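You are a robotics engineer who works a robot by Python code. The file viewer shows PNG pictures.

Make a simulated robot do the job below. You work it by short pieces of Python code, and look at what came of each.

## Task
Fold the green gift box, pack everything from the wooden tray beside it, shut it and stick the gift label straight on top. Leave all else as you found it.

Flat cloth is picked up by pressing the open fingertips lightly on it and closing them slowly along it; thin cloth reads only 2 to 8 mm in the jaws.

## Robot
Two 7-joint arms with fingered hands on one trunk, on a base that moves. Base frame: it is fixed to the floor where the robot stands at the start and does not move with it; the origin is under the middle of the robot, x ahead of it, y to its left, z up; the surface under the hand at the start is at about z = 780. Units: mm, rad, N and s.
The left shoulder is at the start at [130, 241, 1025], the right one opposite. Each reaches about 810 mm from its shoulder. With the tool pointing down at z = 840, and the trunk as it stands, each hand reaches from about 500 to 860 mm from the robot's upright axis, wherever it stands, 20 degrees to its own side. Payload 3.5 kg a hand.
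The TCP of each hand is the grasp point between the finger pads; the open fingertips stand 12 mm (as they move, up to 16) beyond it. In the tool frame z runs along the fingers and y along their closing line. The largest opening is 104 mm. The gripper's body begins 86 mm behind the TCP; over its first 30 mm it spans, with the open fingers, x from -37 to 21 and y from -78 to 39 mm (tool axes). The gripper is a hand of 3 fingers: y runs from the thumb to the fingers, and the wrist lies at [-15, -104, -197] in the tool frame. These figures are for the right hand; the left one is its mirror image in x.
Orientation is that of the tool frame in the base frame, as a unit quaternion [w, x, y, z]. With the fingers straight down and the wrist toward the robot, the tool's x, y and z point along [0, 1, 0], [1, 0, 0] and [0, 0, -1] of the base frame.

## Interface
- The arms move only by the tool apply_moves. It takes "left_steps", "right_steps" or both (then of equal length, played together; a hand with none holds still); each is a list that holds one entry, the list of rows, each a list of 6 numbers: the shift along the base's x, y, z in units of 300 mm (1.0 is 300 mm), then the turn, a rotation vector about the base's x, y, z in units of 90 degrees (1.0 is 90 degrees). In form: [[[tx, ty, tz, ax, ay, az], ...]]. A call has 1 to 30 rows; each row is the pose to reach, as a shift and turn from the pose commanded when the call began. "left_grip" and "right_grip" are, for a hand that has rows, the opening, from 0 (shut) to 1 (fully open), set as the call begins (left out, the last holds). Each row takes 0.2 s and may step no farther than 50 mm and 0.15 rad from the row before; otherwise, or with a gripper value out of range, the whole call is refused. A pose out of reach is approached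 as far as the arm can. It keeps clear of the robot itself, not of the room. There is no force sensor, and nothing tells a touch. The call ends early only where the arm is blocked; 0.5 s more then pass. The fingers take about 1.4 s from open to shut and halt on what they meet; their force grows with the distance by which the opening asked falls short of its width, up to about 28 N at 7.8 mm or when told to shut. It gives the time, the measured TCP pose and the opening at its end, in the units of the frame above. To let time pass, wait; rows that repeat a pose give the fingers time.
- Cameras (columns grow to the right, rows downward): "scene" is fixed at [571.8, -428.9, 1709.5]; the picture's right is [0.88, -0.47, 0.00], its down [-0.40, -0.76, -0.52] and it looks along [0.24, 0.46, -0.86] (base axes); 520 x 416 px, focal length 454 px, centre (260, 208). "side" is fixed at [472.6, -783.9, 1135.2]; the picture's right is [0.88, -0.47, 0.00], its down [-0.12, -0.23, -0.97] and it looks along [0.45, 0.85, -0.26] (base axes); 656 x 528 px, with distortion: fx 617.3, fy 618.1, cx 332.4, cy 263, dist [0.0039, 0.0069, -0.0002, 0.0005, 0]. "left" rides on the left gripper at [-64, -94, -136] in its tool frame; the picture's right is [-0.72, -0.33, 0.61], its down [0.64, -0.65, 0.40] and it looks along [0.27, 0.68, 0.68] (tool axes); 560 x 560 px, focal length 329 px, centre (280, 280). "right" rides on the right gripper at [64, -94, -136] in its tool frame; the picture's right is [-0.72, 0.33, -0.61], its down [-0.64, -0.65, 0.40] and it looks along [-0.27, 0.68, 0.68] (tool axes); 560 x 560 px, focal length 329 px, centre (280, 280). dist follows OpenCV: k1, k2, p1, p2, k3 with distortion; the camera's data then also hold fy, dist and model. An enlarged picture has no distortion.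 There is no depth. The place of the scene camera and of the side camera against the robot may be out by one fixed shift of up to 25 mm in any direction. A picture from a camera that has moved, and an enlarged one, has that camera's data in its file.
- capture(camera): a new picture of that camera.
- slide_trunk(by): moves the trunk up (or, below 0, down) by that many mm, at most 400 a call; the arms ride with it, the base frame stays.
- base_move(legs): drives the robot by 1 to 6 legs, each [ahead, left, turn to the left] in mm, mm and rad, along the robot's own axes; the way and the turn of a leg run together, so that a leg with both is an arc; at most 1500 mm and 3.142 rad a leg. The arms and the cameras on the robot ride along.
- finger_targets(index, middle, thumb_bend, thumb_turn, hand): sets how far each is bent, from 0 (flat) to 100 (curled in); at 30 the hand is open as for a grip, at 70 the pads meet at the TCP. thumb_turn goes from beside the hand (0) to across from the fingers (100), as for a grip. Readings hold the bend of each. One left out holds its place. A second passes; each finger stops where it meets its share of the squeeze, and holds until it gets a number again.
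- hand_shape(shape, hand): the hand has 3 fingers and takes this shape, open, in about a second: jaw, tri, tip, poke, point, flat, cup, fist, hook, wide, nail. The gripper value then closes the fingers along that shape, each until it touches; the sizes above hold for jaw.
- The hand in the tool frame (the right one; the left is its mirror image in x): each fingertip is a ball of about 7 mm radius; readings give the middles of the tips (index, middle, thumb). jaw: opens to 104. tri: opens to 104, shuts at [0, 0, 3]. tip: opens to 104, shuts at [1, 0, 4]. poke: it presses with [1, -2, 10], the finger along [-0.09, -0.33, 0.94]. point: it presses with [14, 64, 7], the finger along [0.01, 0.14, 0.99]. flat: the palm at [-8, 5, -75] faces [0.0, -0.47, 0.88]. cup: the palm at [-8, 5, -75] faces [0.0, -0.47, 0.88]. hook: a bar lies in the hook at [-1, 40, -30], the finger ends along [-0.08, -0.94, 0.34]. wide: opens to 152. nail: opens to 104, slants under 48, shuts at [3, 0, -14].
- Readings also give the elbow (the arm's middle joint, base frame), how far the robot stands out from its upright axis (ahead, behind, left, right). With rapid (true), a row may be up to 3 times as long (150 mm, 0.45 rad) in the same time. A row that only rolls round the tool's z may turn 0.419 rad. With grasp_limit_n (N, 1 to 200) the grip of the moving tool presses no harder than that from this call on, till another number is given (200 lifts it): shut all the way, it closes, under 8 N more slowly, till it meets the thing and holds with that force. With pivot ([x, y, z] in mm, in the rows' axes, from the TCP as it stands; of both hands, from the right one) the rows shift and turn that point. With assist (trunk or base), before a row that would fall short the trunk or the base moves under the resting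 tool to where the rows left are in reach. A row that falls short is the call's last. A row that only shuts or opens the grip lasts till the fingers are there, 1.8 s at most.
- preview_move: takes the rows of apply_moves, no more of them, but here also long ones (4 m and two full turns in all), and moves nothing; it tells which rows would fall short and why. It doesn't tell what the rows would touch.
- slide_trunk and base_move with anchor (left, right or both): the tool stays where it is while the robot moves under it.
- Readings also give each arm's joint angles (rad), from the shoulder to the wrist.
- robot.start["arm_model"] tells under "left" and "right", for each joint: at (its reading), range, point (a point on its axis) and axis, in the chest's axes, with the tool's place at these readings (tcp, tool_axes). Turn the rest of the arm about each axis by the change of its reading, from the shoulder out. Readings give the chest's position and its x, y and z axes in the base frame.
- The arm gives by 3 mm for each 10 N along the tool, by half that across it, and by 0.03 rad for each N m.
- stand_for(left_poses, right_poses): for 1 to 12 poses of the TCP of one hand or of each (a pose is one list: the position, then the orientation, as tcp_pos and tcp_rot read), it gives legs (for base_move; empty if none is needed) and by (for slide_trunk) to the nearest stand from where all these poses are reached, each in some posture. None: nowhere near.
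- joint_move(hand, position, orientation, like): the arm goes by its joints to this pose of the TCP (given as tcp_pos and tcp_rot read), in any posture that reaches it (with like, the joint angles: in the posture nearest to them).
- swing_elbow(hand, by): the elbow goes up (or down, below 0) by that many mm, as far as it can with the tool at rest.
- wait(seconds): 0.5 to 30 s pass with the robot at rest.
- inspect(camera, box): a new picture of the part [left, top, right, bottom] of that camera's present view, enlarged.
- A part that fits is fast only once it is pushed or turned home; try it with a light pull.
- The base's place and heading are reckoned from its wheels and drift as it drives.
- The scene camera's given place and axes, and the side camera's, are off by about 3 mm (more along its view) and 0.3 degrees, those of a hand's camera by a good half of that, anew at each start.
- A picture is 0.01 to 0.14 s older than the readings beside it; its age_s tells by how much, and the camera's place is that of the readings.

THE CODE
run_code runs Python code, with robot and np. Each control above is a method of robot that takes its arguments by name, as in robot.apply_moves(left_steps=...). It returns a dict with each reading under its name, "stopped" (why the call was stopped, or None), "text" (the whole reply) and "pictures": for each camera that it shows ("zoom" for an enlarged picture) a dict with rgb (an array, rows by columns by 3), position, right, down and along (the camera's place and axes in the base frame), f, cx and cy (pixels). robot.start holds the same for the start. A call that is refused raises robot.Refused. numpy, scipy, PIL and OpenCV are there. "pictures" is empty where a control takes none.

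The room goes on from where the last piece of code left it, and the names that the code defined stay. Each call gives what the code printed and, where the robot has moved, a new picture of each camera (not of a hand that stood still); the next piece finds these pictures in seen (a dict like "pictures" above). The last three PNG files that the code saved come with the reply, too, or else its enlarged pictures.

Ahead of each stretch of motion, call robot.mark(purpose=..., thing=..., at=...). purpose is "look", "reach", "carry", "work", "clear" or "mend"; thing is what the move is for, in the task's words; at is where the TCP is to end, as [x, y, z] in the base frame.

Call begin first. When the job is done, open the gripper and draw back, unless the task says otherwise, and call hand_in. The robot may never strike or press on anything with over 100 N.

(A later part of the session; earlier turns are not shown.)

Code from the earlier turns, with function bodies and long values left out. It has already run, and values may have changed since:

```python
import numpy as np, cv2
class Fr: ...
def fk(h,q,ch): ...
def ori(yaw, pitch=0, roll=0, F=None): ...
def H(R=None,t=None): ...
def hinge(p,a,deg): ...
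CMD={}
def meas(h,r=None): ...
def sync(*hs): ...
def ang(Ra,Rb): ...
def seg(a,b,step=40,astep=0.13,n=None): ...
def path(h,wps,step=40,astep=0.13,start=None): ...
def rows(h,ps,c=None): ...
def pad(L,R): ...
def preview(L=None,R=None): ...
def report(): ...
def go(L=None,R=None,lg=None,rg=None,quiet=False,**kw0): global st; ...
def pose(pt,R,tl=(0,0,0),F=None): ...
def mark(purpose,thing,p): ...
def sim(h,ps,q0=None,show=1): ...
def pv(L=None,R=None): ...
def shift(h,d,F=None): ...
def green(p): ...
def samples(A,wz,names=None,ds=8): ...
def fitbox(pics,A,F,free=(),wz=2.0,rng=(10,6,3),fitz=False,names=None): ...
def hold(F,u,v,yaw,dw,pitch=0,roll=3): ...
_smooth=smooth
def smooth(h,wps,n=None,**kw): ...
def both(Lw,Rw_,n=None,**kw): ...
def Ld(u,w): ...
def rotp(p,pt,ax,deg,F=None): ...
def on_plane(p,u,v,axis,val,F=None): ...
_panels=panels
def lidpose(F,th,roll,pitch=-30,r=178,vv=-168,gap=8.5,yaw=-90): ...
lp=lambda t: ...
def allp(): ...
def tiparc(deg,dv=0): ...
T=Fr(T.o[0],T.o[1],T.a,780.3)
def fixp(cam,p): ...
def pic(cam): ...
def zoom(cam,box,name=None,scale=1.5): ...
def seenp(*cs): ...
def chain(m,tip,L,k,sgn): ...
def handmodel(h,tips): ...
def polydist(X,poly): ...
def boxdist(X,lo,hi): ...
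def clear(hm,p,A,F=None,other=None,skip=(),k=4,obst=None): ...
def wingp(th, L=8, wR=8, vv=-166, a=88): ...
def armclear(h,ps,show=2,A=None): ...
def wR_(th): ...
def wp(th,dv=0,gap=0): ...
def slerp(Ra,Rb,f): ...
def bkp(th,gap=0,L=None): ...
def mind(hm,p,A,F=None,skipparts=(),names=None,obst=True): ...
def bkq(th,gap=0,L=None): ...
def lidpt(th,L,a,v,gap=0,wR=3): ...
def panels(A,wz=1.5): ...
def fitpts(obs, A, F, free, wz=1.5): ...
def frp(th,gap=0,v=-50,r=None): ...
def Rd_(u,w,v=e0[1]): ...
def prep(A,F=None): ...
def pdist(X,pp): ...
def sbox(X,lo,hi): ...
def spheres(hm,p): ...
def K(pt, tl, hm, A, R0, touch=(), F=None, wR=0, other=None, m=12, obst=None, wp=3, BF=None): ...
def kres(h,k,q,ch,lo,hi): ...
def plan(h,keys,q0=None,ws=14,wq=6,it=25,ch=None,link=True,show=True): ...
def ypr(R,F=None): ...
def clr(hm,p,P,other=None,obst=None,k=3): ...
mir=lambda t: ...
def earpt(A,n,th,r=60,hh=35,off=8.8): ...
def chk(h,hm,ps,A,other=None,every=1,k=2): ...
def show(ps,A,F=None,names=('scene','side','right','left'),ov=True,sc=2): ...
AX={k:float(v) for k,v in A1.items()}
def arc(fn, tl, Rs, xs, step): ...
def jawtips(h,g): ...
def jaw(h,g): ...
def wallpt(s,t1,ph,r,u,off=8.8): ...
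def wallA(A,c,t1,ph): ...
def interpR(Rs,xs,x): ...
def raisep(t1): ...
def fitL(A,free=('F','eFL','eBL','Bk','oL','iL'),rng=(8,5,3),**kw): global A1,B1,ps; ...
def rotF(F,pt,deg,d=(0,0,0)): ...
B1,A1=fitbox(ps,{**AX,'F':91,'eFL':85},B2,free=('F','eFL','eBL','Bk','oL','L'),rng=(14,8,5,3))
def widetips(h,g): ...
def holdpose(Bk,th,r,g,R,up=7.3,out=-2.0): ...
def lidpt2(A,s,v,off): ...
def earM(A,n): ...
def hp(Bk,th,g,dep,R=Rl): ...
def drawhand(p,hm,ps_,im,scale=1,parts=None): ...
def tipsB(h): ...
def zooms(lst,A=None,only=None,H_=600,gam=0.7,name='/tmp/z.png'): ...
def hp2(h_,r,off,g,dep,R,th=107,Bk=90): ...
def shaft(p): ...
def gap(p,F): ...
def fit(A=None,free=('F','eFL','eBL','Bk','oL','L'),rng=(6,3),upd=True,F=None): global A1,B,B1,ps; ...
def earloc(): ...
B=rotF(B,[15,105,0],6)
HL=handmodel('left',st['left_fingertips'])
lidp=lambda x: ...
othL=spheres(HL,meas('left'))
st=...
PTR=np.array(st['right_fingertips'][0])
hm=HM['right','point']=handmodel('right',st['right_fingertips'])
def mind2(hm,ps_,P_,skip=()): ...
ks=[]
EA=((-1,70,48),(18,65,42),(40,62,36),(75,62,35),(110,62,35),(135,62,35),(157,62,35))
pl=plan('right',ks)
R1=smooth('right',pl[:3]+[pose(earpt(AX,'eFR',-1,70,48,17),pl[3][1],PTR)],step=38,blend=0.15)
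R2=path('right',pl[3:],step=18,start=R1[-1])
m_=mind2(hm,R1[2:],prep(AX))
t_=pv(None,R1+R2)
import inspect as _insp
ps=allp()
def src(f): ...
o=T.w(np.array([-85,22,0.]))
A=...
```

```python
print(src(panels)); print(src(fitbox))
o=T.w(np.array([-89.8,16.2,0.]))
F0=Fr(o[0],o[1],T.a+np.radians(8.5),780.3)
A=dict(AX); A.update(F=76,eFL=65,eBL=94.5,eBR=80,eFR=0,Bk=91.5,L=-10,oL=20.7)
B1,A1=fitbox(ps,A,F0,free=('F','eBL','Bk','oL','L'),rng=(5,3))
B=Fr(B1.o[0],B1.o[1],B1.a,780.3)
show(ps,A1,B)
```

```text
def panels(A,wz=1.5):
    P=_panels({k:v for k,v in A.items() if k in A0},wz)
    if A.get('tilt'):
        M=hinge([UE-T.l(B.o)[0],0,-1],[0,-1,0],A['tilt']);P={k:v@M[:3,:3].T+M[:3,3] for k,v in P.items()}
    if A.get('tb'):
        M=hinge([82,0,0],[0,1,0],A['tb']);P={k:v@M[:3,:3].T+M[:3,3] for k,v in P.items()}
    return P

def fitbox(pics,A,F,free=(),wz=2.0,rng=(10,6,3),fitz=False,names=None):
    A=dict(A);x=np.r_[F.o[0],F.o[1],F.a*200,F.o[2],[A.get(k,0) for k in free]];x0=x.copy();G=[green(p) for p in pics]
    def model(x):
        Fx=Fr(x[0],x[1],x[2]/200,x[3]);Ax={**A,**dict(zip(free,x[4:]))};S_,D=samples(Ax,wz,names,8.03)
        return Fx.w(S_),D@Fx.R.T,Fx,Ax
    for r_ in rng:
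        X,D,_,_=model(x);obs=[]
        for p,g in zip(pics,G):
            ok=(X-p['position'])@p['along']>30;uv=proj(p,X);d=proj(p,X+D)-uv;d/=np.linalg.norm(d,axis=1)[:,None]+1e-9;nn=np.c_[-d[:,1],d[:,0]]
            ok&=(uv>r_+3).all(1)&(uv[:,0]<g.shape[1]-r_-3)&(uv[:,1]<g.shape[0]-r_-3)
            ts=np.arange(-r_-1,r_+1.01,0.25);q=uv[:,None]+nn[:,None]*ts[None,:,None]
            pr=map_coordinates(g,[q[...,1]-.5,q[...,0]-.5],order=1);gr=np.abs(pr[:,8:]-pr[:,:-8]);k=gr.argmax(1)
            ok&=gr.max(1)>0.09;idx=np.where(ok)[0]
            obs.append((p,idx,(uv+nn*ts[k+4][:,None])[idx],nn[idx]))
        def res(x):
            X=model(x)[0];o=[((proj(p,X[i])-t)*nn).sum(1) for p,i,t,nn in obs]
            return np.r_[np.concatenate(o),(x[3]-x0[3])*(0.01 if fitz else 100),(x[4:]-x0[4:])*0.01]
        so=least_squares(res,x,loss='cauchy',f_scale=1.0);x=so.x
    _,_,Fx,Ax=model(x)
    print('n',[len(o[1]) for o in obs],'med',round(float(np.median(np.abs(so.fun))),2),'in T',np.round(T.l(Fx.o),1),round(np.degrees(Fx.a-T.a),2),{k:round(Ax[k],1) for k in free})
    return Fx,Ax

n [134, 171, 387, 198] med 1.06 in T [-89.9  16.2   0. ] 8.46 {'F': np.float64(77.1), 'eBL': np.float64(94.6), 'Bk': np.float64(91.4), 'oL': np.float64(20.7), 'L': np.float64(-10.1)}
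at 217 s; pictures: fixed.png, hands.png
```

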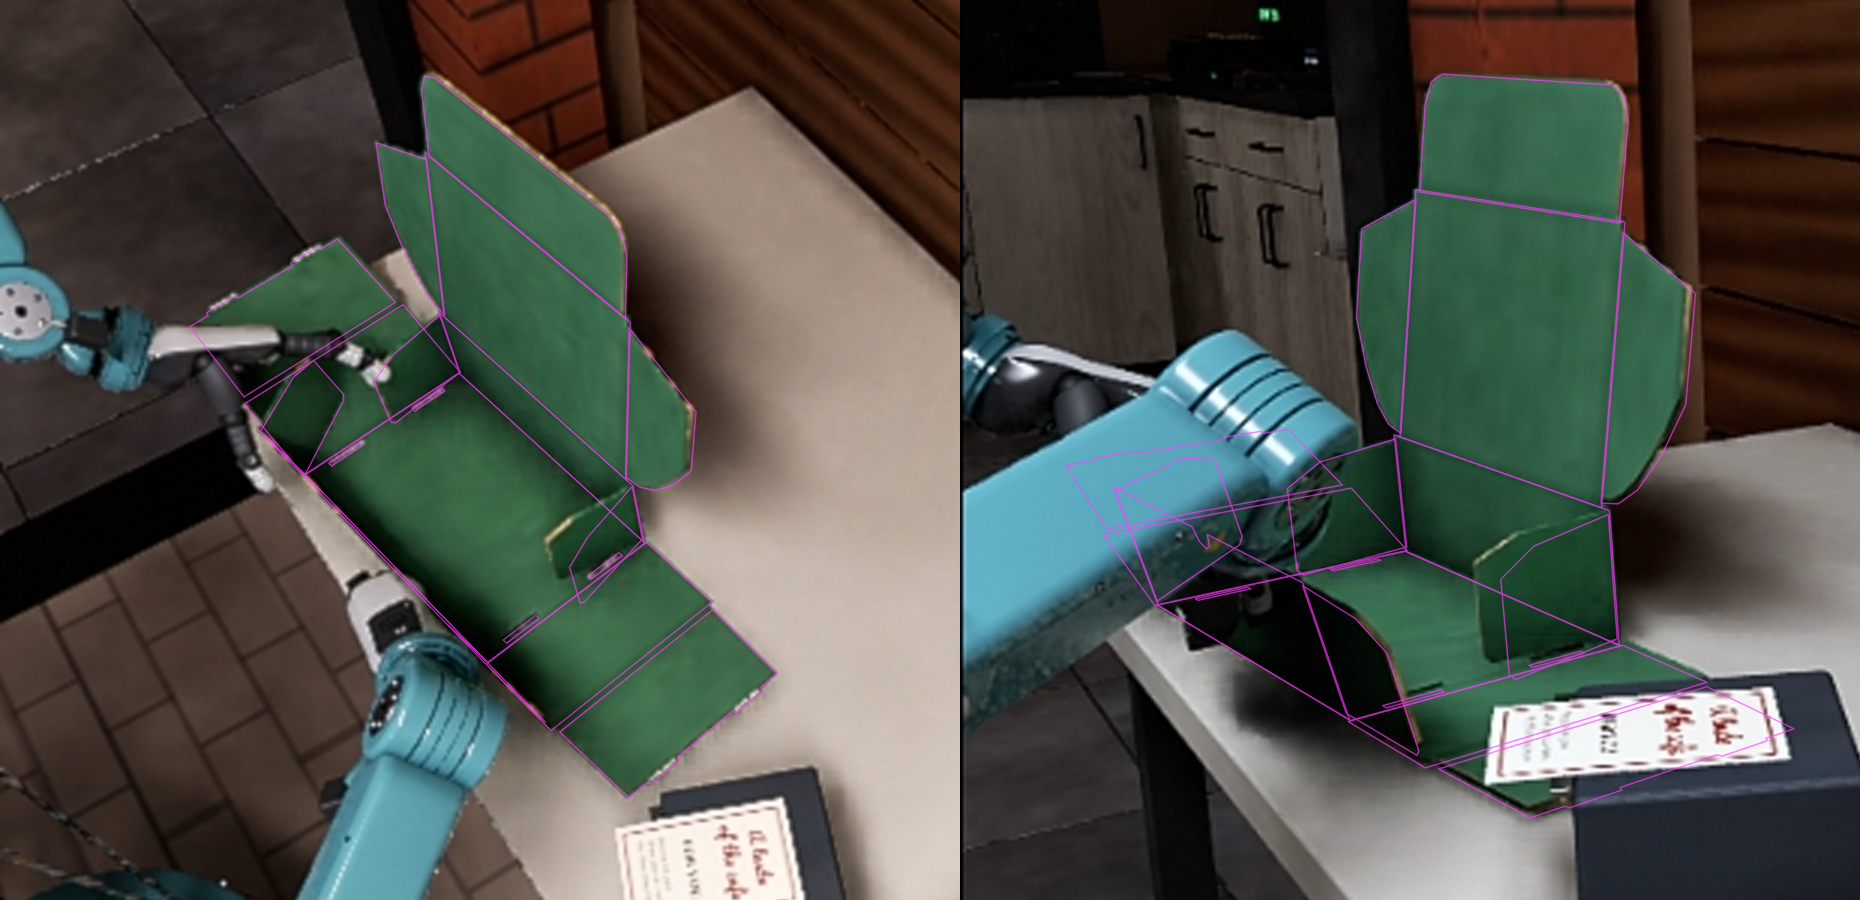

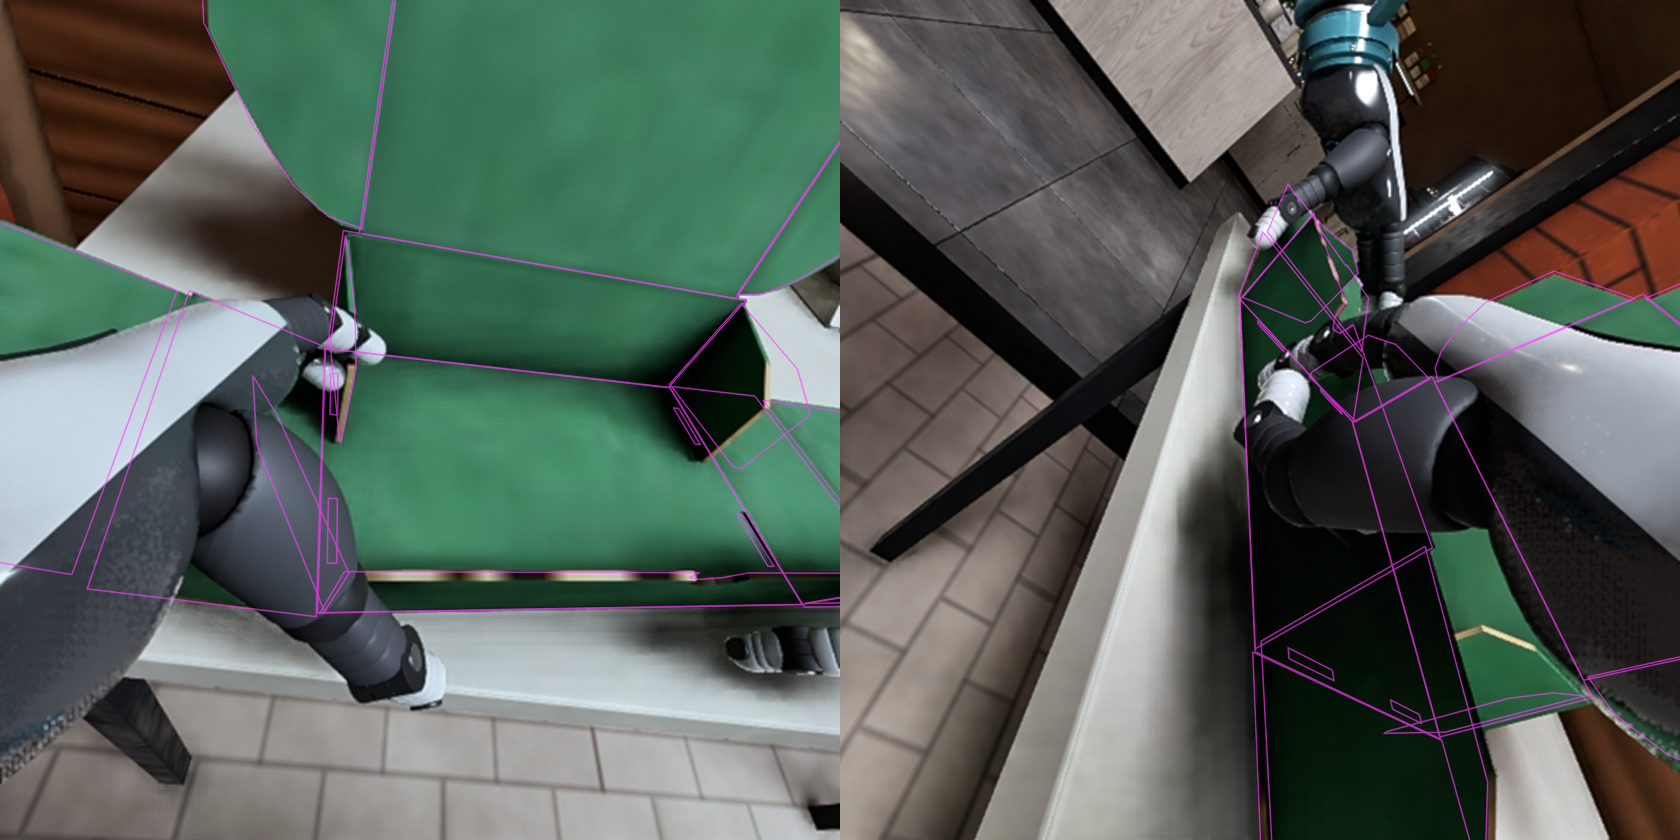

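```python
AX.update(F=77,eFL=65,eBL=94.5,eBR=97,eFR=0,Bk=91.4,L=-10,oL=20.7)
B1,A1=fitbox(ps,AX,B,free=('F','eBL','eBR','eFL','Bk','oL','L'),rng=(3,2))
print(st['text'][:2500])
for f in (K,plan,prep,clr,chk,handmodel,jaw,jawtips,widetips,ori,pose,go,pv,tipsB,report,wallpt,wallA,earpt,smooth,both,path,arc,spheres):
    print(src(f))
```

```text
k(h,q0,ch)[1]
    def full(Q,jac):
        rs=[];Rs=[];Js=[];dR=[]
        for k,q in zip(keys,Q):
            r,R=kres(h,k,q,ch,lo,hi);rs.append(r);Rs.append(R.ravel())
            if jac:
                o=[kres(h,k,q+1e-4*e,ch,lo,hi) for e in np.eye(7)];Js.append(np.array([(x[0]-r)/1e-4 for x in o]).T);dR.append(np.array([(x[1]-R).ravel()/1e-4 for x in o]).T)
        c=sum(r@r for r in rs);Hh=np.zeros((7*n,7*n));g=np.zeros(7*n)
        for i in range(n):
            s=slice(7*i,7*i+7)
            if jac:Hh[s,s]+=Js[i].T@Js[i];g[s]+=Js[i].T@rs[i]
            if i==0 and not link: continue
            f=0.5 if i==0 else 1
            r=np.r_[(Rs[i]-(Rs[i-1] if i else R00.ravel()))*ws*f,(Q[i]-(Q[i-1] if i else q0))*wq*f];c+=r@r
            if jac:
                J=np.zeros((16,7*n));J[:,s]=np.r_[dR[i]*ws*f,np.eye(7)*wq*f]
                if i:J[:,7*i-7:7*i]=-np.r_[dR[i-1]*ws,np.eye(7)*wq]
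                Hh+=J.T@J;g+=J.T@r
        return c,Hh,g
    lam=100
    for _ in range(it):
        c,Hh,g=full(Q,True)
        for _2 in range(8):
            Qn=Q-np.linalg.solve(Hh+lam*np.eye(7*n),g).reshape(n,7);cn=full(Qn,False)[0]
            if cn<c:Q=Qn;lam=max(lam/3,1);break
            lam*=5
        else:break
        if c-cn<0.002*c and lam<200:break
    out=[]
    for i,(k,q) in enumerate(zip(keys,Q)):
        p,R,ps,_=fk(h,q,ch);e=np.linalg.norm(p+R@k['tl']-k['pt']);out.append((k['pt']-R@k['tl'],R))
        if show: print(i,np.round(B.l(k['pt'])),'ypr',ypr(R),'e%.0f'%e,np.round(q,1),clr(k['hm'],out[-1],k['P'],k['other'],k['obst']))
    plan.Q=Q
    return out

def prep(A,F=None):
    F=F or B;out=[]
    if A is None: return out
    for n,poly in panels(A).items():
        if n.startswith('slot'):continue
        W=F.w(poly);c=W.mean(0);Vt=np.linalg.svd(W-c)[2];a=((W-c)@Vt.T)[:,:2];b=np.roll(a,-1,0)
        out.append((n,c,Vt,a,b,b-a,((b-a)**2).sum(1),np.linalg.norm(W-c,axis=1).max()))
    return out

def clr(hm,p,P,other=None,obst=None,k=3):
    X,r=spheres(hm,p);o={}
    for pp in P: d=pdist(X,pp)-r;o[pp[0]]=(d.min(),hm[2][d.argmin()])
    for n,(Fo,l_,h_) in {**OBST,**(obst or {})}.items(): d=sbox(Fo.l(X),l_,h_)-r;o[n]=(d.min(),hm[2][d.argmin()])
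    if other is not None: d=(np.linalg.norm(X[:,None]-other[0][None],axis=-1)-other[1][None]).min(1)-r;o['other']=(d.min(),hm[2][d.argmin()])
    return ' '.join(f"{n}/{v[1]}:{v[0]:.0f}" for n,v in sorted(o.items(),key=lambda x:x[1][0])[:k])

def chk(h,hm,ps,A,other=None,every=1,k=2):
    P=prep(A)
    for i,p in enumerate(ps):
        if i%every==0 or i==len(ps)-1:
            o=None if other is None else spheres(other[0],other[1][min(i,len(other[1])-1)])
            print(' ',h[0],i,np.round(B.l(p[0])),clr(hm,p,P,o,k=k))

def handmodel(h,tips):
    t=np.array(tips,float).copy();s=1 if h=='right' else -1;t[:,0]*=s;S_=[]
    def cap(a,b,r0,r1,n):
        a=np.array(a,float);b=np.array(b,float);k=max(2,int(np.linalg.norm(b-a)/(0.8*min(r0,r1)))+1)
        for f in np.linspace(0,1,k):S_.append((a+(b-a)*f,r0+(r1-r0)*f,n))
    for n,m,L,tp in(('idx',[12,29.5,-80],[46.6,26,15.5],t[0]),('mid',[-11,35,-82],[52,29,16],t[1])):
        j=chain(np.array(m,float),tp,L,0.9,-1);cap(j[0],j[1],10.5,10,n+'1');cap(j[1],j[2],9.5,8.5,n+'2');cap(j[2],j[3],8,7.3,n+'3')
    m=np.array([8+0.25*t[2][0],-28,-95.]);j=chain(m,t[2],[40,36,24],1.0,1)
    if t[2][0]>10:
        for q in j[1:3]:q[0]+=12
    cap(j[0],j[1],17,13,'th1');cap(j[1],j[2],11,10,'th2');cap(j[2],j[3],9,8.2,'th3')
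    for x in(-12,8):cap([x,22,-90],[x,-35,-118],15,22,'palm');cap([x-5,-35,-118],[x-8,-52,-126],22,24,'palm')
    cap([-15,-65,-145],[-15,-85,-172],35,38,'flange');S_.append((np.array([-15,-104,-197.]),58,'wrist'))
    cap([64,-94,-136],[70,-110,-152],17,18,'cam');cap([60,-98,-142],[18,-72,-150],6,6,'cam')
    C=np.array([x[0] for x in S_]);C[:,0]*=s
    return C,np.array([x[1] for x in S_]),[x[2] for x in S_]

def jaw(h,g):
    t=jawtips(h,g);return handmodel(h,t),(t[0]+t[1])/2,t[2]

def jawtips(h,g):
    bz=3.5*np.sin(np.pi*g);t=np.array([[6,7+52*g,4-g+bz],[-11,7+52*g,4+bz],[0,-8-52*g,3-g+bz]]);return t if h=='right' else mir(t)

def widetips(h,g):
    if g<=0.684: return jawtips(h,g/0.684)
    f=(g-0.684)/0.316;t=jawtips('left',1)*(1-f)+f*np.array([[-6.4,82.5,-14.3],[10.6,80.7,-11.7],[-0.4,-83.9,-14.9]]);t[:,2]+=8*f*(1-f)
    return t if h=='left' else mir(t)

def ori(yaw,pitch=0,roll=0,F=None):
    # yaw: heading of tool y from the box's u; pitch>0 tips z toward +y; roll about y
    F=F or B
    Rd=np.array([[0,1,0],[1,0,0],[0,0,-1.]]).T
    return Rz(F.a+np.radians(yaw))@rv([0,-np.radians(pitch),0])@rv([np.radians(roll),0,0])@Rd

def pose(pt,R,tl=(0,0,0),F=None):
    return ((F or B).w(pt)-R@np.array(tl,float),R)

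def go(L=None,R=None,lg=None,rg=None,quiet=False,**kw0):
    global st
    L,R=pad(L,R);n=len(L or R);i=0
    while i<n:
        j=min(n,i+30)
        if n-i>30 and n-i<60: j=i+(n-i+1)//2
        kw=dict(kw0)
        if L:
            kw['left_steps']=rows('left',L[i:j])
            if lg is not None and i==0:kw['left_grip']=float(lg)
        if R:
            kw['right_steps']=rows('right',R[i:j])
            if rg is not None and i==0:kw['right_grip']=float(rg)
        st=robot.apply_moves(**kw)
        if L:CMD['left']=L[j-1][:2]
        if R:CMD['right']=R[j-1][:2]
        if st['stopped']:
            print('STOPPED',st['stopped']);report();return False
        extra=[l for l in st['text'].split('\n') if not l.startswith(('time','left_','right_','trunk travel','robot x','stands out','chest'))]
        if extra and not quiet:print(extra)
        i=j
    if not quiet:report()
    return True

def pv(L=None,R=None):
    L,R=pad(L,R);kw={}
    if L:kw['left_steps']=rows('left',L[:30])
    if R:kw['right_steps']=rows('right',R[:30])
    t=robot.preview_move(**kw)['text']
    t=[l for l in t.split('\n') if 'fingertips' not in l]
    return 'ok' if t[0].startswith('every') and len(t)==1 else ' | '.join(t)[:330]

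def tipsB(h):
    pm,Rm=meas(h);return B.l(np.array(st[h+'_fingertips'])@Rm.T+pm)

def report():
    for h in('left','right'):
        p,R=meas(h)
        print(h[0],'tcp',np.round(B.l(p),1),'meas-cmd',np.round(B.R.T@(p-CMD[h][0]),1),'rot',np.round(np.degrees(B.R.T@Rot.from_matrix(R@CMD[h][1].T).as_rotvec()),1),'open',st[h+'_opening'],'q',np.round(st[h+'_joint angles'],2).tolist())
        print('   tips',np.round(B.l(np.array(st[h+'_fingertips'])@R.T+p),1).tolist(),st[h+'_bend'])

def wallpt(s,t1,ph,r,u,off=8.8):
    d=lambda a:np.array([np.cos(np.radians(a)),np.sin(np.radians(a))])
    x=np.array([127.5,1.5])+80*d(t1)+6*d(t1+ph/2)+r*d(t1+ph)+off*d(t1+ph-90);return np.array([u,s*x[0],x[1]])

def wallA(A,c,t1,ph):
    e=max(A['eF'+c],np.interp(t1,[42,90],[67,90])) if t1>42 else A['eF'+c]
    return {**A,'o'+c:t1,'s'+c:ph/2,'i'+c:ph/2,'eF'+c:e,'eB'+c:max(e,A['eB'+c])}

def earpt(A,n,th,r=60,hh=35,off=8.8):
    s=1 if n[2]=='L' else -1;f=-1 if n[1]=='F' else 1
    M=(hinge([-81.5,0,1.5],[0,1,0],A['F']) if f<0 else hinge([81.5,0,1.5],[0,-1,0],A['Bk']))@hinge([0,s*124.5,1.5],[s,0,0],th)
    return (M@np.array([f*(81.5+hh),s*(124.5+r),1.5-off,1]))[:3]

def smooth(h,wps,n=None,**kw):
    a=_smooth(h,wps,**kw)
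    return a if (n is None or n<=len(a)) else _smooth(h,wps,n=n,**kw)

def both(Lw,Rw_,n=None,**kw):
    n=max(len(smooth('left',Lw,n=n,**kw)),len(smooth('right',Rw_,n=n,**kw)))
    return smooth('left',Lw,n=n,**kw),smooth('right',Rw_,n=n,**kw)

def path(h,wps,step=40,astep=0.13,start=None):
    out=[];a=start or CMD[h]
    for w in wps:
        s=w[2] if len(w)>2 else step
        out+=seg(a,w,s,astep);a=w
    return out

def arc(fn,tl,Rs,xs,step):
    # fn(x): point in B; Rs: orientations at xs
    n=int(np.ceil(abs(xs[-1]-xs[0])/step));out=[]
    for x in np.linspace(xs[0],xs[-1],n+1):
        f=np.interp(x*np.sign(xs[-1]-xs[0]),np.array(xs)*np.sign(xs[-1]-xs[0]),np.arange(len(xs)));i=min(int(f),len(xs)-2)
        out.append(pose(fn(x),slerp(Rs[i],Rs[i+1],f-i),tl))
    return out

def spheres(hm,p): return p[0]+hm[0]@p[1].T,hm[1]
at 217 s; pictures: none, as the robot has not moved
```

```python
print(B1.o, A1)
report()
print({k:v for k,v in st.items() if k not in('pictures','text')})
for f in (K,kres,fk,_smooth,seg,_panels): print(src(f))
```

```text
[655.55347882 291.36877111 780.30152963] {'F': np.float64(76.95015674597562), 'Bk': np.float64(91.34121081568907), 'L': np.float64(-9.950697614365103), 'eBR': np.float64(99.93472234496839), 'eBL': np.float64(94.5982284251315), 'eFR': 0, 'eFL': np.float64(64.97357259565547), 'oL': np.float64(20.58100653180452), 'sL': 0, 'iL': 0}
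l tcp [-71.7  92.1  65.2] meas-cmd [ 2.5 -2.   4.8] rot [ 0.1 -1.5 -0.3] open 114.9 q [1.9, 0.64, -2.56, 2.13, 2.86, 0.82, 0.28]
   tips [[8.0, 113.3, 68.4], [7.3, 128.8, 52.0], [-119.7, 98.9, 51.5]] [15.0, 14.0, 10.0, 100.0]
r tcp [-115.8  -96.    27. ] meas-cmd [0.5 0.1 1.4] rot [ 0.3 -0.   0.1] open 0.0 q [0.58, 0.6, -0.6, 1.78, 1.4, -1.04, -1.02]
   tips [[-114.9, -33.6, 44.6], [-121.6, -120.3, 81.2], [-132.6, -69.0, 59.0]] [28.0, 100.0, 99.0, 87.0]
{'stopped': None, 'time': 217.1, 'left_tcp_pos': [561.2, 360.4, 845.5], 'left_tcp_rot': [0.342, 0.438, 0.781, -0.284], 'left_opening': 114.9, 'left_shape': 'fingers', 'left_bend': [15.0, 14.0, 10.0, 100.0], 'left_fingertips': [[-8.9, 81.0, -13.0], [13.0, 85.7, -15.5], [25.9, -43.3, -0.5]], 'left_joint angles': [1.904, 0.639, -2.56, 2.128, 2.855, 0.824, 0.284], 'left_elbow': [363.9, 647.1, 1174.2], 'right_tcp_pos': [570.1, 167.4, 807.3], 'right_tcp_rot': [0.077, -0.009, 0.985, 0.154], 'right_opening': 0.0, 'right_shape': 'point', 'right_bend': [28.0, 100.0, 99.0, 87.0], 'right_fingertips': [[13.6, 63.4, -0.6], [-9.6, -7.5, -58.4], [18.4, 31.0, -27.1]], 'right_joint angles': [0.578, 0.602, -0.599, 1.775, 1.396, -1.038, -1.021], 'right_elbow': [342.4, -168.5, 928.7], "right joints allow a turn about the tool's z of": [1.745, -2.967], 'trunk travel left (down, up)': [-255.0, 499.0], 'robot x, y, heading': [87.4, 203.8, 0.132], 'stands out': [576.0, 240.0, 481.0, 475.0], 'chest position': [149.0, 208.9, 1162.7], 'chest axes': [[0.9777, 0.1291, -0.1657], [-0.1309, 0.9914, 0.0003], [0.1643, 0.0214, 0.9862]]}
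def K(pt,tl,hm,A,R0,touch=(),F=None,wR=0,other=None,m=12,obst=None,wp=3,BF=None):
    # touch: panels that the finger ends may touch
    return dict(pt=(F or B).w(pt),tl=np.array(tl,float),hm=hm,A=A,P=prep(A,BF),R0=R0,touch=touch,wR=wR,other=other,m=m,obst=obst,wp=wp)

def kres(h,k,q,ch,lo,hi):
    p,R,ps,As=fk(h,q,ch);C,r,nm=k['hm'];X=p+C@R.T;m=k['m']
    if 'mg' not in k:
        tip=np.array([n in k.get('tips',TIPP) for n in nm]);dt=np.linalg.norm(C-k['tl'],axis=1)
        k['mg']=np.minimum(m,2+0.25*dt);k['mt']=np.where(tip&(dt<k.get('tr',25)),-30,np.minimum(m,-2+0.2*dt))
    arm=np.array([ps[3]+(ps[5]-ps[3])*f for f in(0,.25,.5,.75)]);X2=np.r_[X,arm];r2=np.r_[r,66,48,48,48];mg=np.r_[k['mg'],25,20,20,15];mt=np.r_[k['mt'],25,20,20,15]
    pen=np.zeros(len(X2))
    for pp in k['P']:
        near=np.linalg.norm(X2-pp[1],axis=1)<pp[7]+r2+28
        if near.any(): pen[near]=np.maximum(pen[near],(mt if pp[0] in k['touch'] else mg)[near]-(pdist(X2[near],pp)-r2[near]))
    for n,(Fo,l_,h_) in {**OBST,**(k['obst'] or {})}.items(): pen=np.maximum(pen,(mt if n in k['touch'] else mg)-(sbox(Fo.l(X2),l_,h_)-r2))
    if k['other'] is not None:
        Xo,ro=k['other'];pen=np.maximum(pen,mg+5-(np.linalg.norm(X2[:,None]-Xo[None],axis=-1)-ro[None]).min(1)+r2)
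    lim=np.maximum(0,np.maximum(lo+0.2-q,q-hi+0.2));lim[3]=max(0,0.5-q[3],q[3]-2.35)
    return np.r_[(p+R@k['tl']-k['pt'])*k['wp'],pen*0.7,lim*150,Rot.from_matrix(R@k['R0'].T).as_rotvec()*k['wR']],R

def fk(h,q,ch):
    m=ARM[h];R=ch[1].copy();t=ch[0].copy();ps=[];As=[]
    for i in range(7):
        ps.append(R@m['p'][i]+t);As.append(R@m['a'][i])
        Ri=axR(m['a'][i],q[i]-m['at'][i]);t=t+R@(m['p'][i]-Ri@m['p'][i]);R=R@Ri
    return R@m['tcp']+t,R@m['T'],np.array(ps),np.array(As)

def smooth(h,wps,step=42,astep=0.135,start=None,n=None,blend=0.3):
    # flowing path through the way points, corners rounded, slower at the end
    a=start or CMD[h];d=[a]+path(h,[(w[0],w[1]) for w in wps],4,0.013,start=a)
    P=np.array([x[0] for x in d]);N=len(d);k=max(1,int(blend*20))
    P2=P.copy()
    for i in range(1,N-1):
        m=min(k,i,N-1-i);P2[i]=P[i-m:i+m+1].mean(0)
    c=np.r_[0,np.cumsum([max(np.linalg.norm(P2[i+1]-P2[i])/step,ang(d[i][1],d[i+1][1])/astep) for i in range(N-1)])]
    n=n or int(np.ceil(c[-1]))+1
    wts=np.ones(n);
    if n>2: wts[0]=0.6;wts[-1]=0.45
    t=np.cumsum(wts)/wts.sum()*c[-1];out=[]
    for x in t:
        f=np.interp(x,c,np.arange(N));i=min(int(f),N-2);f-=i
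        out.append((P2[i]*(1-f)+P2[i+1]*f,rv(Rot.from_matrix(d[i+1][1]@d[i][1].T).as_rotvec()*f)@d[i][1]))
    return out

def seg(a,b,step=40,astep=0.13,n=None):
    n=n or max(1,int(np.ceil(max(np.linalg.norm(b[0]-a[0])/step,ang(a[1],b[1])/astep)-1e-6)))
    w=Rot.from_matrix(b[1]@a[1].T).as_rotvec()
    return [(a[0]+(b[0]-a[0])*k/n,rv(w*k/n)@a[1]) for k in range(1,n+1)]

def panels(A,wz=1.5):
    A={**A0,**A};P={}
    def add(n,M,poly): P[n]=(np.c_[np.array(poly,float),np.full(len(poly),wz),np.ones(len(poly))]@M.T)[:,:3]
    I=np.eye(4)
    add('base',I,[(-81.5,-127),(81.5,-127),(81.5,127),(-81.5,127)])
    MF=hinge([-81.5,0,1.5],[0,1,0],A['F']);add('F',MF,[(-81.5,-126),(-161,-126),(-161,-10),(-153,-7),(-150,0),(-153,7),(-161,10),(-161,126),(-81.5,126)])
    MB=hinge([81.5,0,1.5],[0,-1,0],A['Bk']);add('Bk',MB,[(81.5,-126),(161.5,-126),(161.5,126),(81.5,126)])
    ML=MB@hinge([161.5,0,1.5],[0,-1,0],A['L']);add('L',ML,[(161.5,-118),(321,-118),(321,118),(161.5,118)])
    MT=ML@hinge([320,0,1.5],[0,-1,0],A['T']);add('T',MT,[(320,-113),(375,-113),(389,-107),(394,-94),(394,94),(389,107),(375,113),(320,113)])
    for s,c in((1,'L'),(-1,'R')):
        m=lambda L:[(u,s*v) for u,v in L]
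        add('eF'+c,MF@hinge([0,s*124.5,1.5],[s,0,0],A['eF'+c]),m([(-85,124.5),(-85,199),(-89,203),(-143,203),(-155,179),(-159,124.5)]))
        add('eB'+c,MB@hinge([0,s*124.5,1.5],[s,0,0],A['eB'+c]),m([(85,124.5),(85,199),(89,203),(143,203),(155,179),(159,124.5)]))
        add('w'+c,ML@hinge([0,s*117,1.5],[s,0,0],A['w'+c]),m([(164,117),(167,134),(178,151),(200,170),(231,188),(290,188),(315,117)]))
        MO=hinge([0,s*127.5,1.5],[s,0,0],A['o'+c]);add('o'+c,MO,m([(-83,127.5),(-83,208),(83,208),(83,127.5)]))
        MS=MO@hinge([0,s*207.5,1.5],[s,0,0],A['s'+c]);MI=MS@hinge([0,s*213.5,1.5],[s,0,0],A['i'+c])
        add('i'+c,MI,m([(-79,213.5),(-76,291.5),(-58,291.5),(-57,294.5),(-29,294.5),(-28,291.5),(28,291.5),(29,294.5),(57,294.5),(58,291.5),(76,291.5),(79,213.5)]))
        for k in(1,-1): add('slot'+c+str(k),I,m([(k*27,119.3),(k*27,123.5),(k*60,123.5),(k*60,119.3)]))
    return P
at 217 s; pictures: none, as the robot has not moved
```

```python
AX.update(F=77,eFL=65,eBL=94.6,eBR=100,eFR=0,Bk=91.4,L=-10,oL=20.6)
print('ypr L',ypr(CMD['left'][1]),'R',ypr(CMD['right'][1]))
gW=0.82
tw=widetips('right',gW);HW=handmodel('right',tw);print(tw,np.linalg.norm(tw[0]-tw[2]))
oL_=spheres(HL,meas('left'))
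etop=earpt(AX,'eBR',100,r=47,hh=74.3,off=0);print('ear top',etop)
IDX=etop+[0,2,7]
for yw,pt_,rl in((-8,6,40),(-12,15,40),(-14,22,40)):
    R_=ori(yw,pt_,rl);p_=pose(IDX,R_,tw[0])
    print(yw,pt_,rl,'tips',np.round(B.l(p_[0]+tw@R_.T)).tolist(),clr(HW,p_,prep(AX),oL_,k=5))
ks=[K(IDX+[-8,0,45],tw[0],HW,AX,ori(-8,6,40),wR=300,other=oL_),K(IDX,tw[0],HW,AX,ori(-8,6,40),wR=300,touch=('eBR','F'),other=oL_,m=3),K(IDX,tw[0],HW,{**AX,'F':91},ori(-14,22,40),wR=300,touch=('eBR','F'),other=oL_,m=3)]
pr=plan('right',ks)
# left: ear nudge, scoop, raise, roll
A2={**AX,'F':91,'oL':5}
oR_=spheres(HW,pose(IDX,ori(-14,22,40),tw[0]))
hj,fj,tj=jaw('left',0.5)
def KL(pt,A,R0,touch=(),g=0.5,wR=20,**k):
    h_,f_,t_=jaw('left',g);return K(pt,f_,h_,A,R0,touch=touch,wR=wR,other=oR_,**k)
A3={**A2,'eFL':92,'oL':14}
kl=[KL(earpt(A2,'eFL',65,62,50,22),A2,ori(-30,10,-45)),
    KL(earpt(A2,'eFL',95,62,50,8.8),{**A2,'eFL':95},ori(-30,10,-45),('eFL',)),
    KL((-20,312,60),A3,ori(-30,10,-60)),
    KL(wallpt(1,14,0,62,-20,12),A3,ori(-30,20,-65),('iL',))]
for t1,r in((35,60),(60,55),(90,50)): kl.append(KL(wallpt(1,t1,0,r,-10),{**A3,'oL':t1},ori(-55,45,-30),('iL',)))
for ph,r,g,R0 in((45,45,0.6,ori(-70,50,-15)),(90,40,0.55,ori(-80,42,-5)),(135,40,0.4,ori(-85,22,0)),(178,42,0.1,ori(-85,0,0))):
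    kl.append(KL(wallpt(1,90,ph,r,0),wallA(A3,'L',90,ph),R0,('iL',),g=g,wR=60))
pl=plan('left',kl)
```

```text
ypr L [12, -10, -52] R [77, 17, -9]
[[  6.1721519   69.11392405  -2.48434546]
 [-10.8278481   68.33924051  -0.79573786]
 [  0.1721519  -70.28607595  -3.31219356]] 139.53152092799235
ear top [  33.41254161 -116.33853565   74.64695376]
-8 6 40 tips [[33.0, -114.0, 82.0], [32.0, -126.0, 69.0], [-104.0, -100.0, 64.0]] F/th3:-9 eBR/idx3:-1 eFR/th2:1 Bk/mid2:35 wR/mid2:35
-12 15 40 tips [[33.0, -114.0, 82.0], [33.0, -127.0, 70.0], [-99.0, -92.0, 42.0]] F/th2:-11 eFR/th2:-2 eBR/idx3:-1 table/th3:34 base/th3:35
-14 22 40 tips [[33.0, -114.0, 82.0], [34.0, -127.0, 70.0], [-92.0, -88.0, 26.0]] F/th2:-11 eFR/th1:-8 eBR/idx3:-1 base/th3:17 table/th3:18
0 [  25. -114.  127.] ypr [-8, 6, 40] e0 [ 0.5  0.4 -0.3  1.9  0.7 -1.1  0.7] F/th3:23 eFR/th3:32 eBR/mid3:33
1 [  33. -114.   82.] ypr [-8, 6, 40] e1 [ 0.5  0.4 -0.4  1.8  0.7 -1.   0.7] F/th3:-9 eBR/idx3:-1 eFR/th2:1
2 [  33. -114.   82.] ypr [-14, 22, 40] e1 [ 0.3  0.3 -0.4  1.8  0.4 -0.6  0.7] F/th1:-1 eBR/idx3:-1 eFR/th1:-1
0 [-34. 171.  51.] ypr [-25, 7, -48] e0 [ 0.9  1.1 -1.2  1.7  2.4 -0.4 -0.4] eFL/idx3:10 oL/th3:29 iL/th3:33
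1 [-18. 128.  50.] ypr [-28, 11, -52] e0 [ 0.8  0.9 -1.   1.6  2.3 -0.6 -0.4] eFL/idx3:-4 eBL/mid2:8 F/th3:24
2 [-20. 312.  60.] ypr [-26, 10, -57] e0 [ 0.5  1.  -0.5  1.2  2.5 -1.1 -0.7] iL/mid3:22 table/mid3:46 oL/idx3:104
3 [-20. 274.  26.] ypr [-23, 12, -62] e1 [ 0.4  0.8 -0.4  1.1  2.4 -1.1 -0.7] iL/idx2:-9 table/th3:6 oL/idx3:58
4 [-10. 252.  78.] ypr [-29, 38, -58] e1 [ 0.4  0.7 -0.2  1.1  2.4 -1.3 -1.1] iL/idx2:-8 table/th3:31 oL/mid3:56
5 [-10. 206. 119.] ypr [-43, 46, -43] e0 [ 0.5  0.6 -0.1  1.3  2.2 -1.3 -1.1] iL/idx3:-3 oL/mid3:50 table/th3:65
6 [-10. 136. 138.] ypr [-57, 48, -30] e0 [ 0.5  0.5 -0.1  1.4  2.  -1.2 -1.1] iL/idx3:-1 oL/th3:38 eFL/th3:44
7 [ -0. 100. 125.] ypr [-70, 48, -15] e0 [ 0.6  0.4 -0.2  1.3  1.9 -1.3 -1.2] iL/mid3:-0 oL/th3:11 eFL/th3:16
8 [-0. 83. 95.] ypr [-81, 38, -5] e1 [ 0.7  0.4 -0.3  1.3  1.7 -1.3 -1.2] iL/mid3:-1 oL/th3:3 eFL/th3:9
9 [-0. 87. 62.] ypr [-86, 21, 0] e1 [ 0.8  0.4 -0.4  1.4  1.5 -1.3 -1.1] iL/mid3:-1 oL/th3:3 eFL/th3:9
10 [  0. 111.  40.] ypr [-87, 6, 0] e1 [ 0.9  0.4 -0.5  1.4  1.3 -1.4 -1. ] eBL/mid3:-2 oL/th3:-1 iL/mid3:-0
at 217 s; pictures: none, as the robot has not moved
```

```python
R0_=ori(-8,4,40)
pa=pose(IDX+[-10,0,52],R0_,tw[0])
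c=CMD['right']
w1=(c[0]+B.R@np.array([-14,-4,50.]),slerp(c[1],R0_,0.10))
w2=(B.w((-105,-108,125)),slerp(c[1],R0_,0.45))
Rr=smooth('right',[w1,w2,pa])
hmR=handmodel('right',st['right_fingertips'])
chk('right',hmR,Rr,AX,other=(HL,[meas('left')]))
print(clr(handmodel('right',widetips('right',1)),pa,prep(AX),oL_))
print(len(Rr),pv(R=Rr))
```

```text
r 0 [-123.  -98.   49.] F/mid1:6 eFR/mid2:17
  r 1 [-128. -101.   79.] F/idx3:18 eFR/mid2:37
  r 2 [-122. -103.   91.] F/idx3:27 eFR/mid2:44
  r 3 [-116. -104.  103.] F/idx3:41 eFR/mid2:52
  r 4 [-110. -106.  115.] F/idx3:57 eFR/mid2:62
  r 5 [-103. -108.  124.] F/mid2:67 eFR/mid2:69
  r 6 [ -95. -108.  125.] F/mid2:67 eFR/mid2:69
  r 7 [ -85. -108.  124.] F/mid2:66 eFR/mid2:68
  r 8 [ -76. -108.  124.] F/mid2:66 eFR/mid2:68
  r 9 [ -67. -108.  124.] F/mid2:67 eFR/mid2:68
  r 10 [ -58. -108.  123.] eBR/idx3:66 F/mid2:68
  r 11 [ -49. -108.  123.] eBR/idx3:58 L/idx3:65
  r 12 [ -45. -108.  123.] eBR/idx3:55 L/idx3:60
wR/mid2:42 L/idx3:45 F/th3:49
13 ok
at 217 s; pictures: scene, side
```

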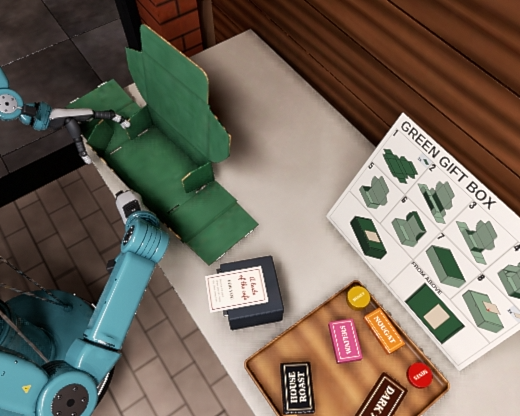

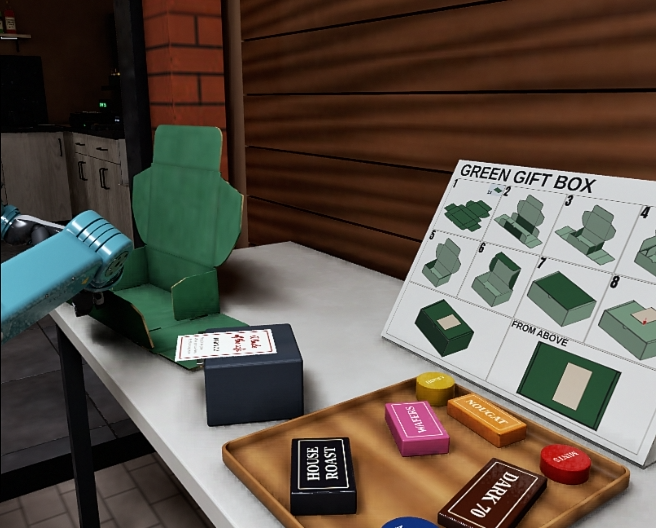

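```python
w1=(c[0]+B.R@np.array([-24,-4,42.]),slerp(c[1],R0_,0.10))
Rr=smooth('right',[w1,w2,pa])
chk('right',hmR,Rr[:3],AX)
mark('reach','back-right ear of the gift box',pa)
go(R=Rr,quiet=True)
st=robot.hand_shape(shape='wide',hand='right')
report();print(st['right_fingertips'],st['right_opening'])
```

```text
r 0 [-128.  -98.   46.] F/mid1:10 eFR/mid2:21
  r 1 [-136. -101.   72.] F/idx3:20 eFR/mid2:37
  r 2 [-129. -103.   86.] F/idx3:24 eFR/mid1:42
l tcp [-73.2  93.5  62.4] meas-cmd [ 0.9 -0.6  2. ] rot [ 0.2 -1.4 -0. ] open 113.6 q [1.9, 0.64, -2.56, 2.13, 2.86, 0.83, 0.28]
   tips [[5.8, 113.7, 65.9], [5.2, 128.6, 48.8], [-121.4, 100.0, 48.8]] [16.0, 14.0, 33.0, 100.0]
r tcp [ -44.7 -108.   125.3] meas-cmd [ 0.2 -0.1  2.3] rot [ 0.1  0.2 -0.3] open 126.7 q [0.56, 0.4, -0.34, 1.96, 0.71, -1.18, 0.78]
   tips [[35.3, -123.7, 146.8], [27.5, -133.1, 130.6], [-125.4, -102.3, 129.3]] [14.0, 21.0, 0.0, 82.0]
[[7.2, 82.7, -14.9], [-10.9, 75.3, -9.5], [1.4, -80.2, -11.0]] 126.7
at 221 s; pictures: scene, right, side
```

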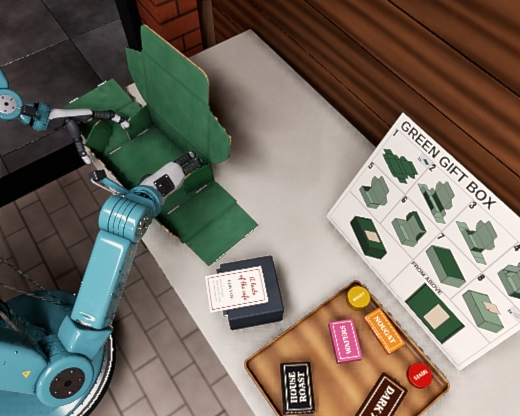

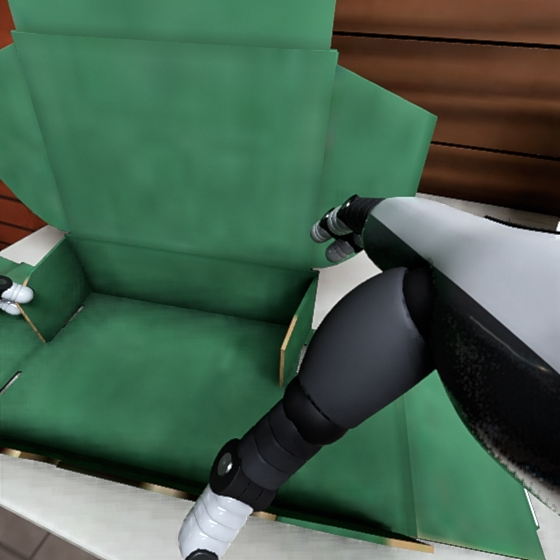

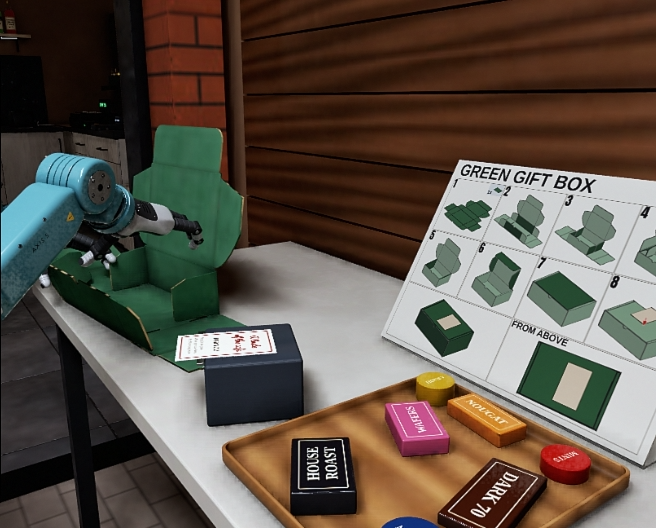

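```python
fit(AX,free=('F','eBL','eBR','Bk','oL','L'),rng=(4,2))
print(st['chest position'])
d=dict(zip(('right','left','scene','side'),ps))
show(ps,A1,B)
r_=robot.capture(camera='right');print(r_['right_fingertips'],r_['right_bend'],r_['left_fingertips'],r_['left_tcp_pos'],r_['right_tcp_pos'],r_['chest position'])
zooms([('right',[0,200,140,400]),('right',[230,170,400,400]),('left',[160,160,300,320])])
```

```text
n [177, 155, 408, 286] med 0.74 in T [-89.7  15.8   0. ] 8.2 {'F': np.float64(76.9), 'eBL': np.float64(93.7), 'eBR': np.float64(102.0), 'Bk': np.float64(91.3), 'oL': np.float64(22.1), 'L': np.float64(-9.7)}
[148.8, 208.9, 1162.7]
Traceback (most recent call last):
  File "code140", line 6, in <module>
    r_=robot.capture(camera='right');print(r_['right_fingertips'],r_['right_bend'],r_['left_fingertips'],r_['left_tcp_pos'],r_['right_tcp_pos'],r_['chest position'])
                                           ~~^^^^^^^^^^^^^^^^^^^^
KeyError: 'right_fingertips'
at 221 s; pictures: fixed.png, hands.png
```

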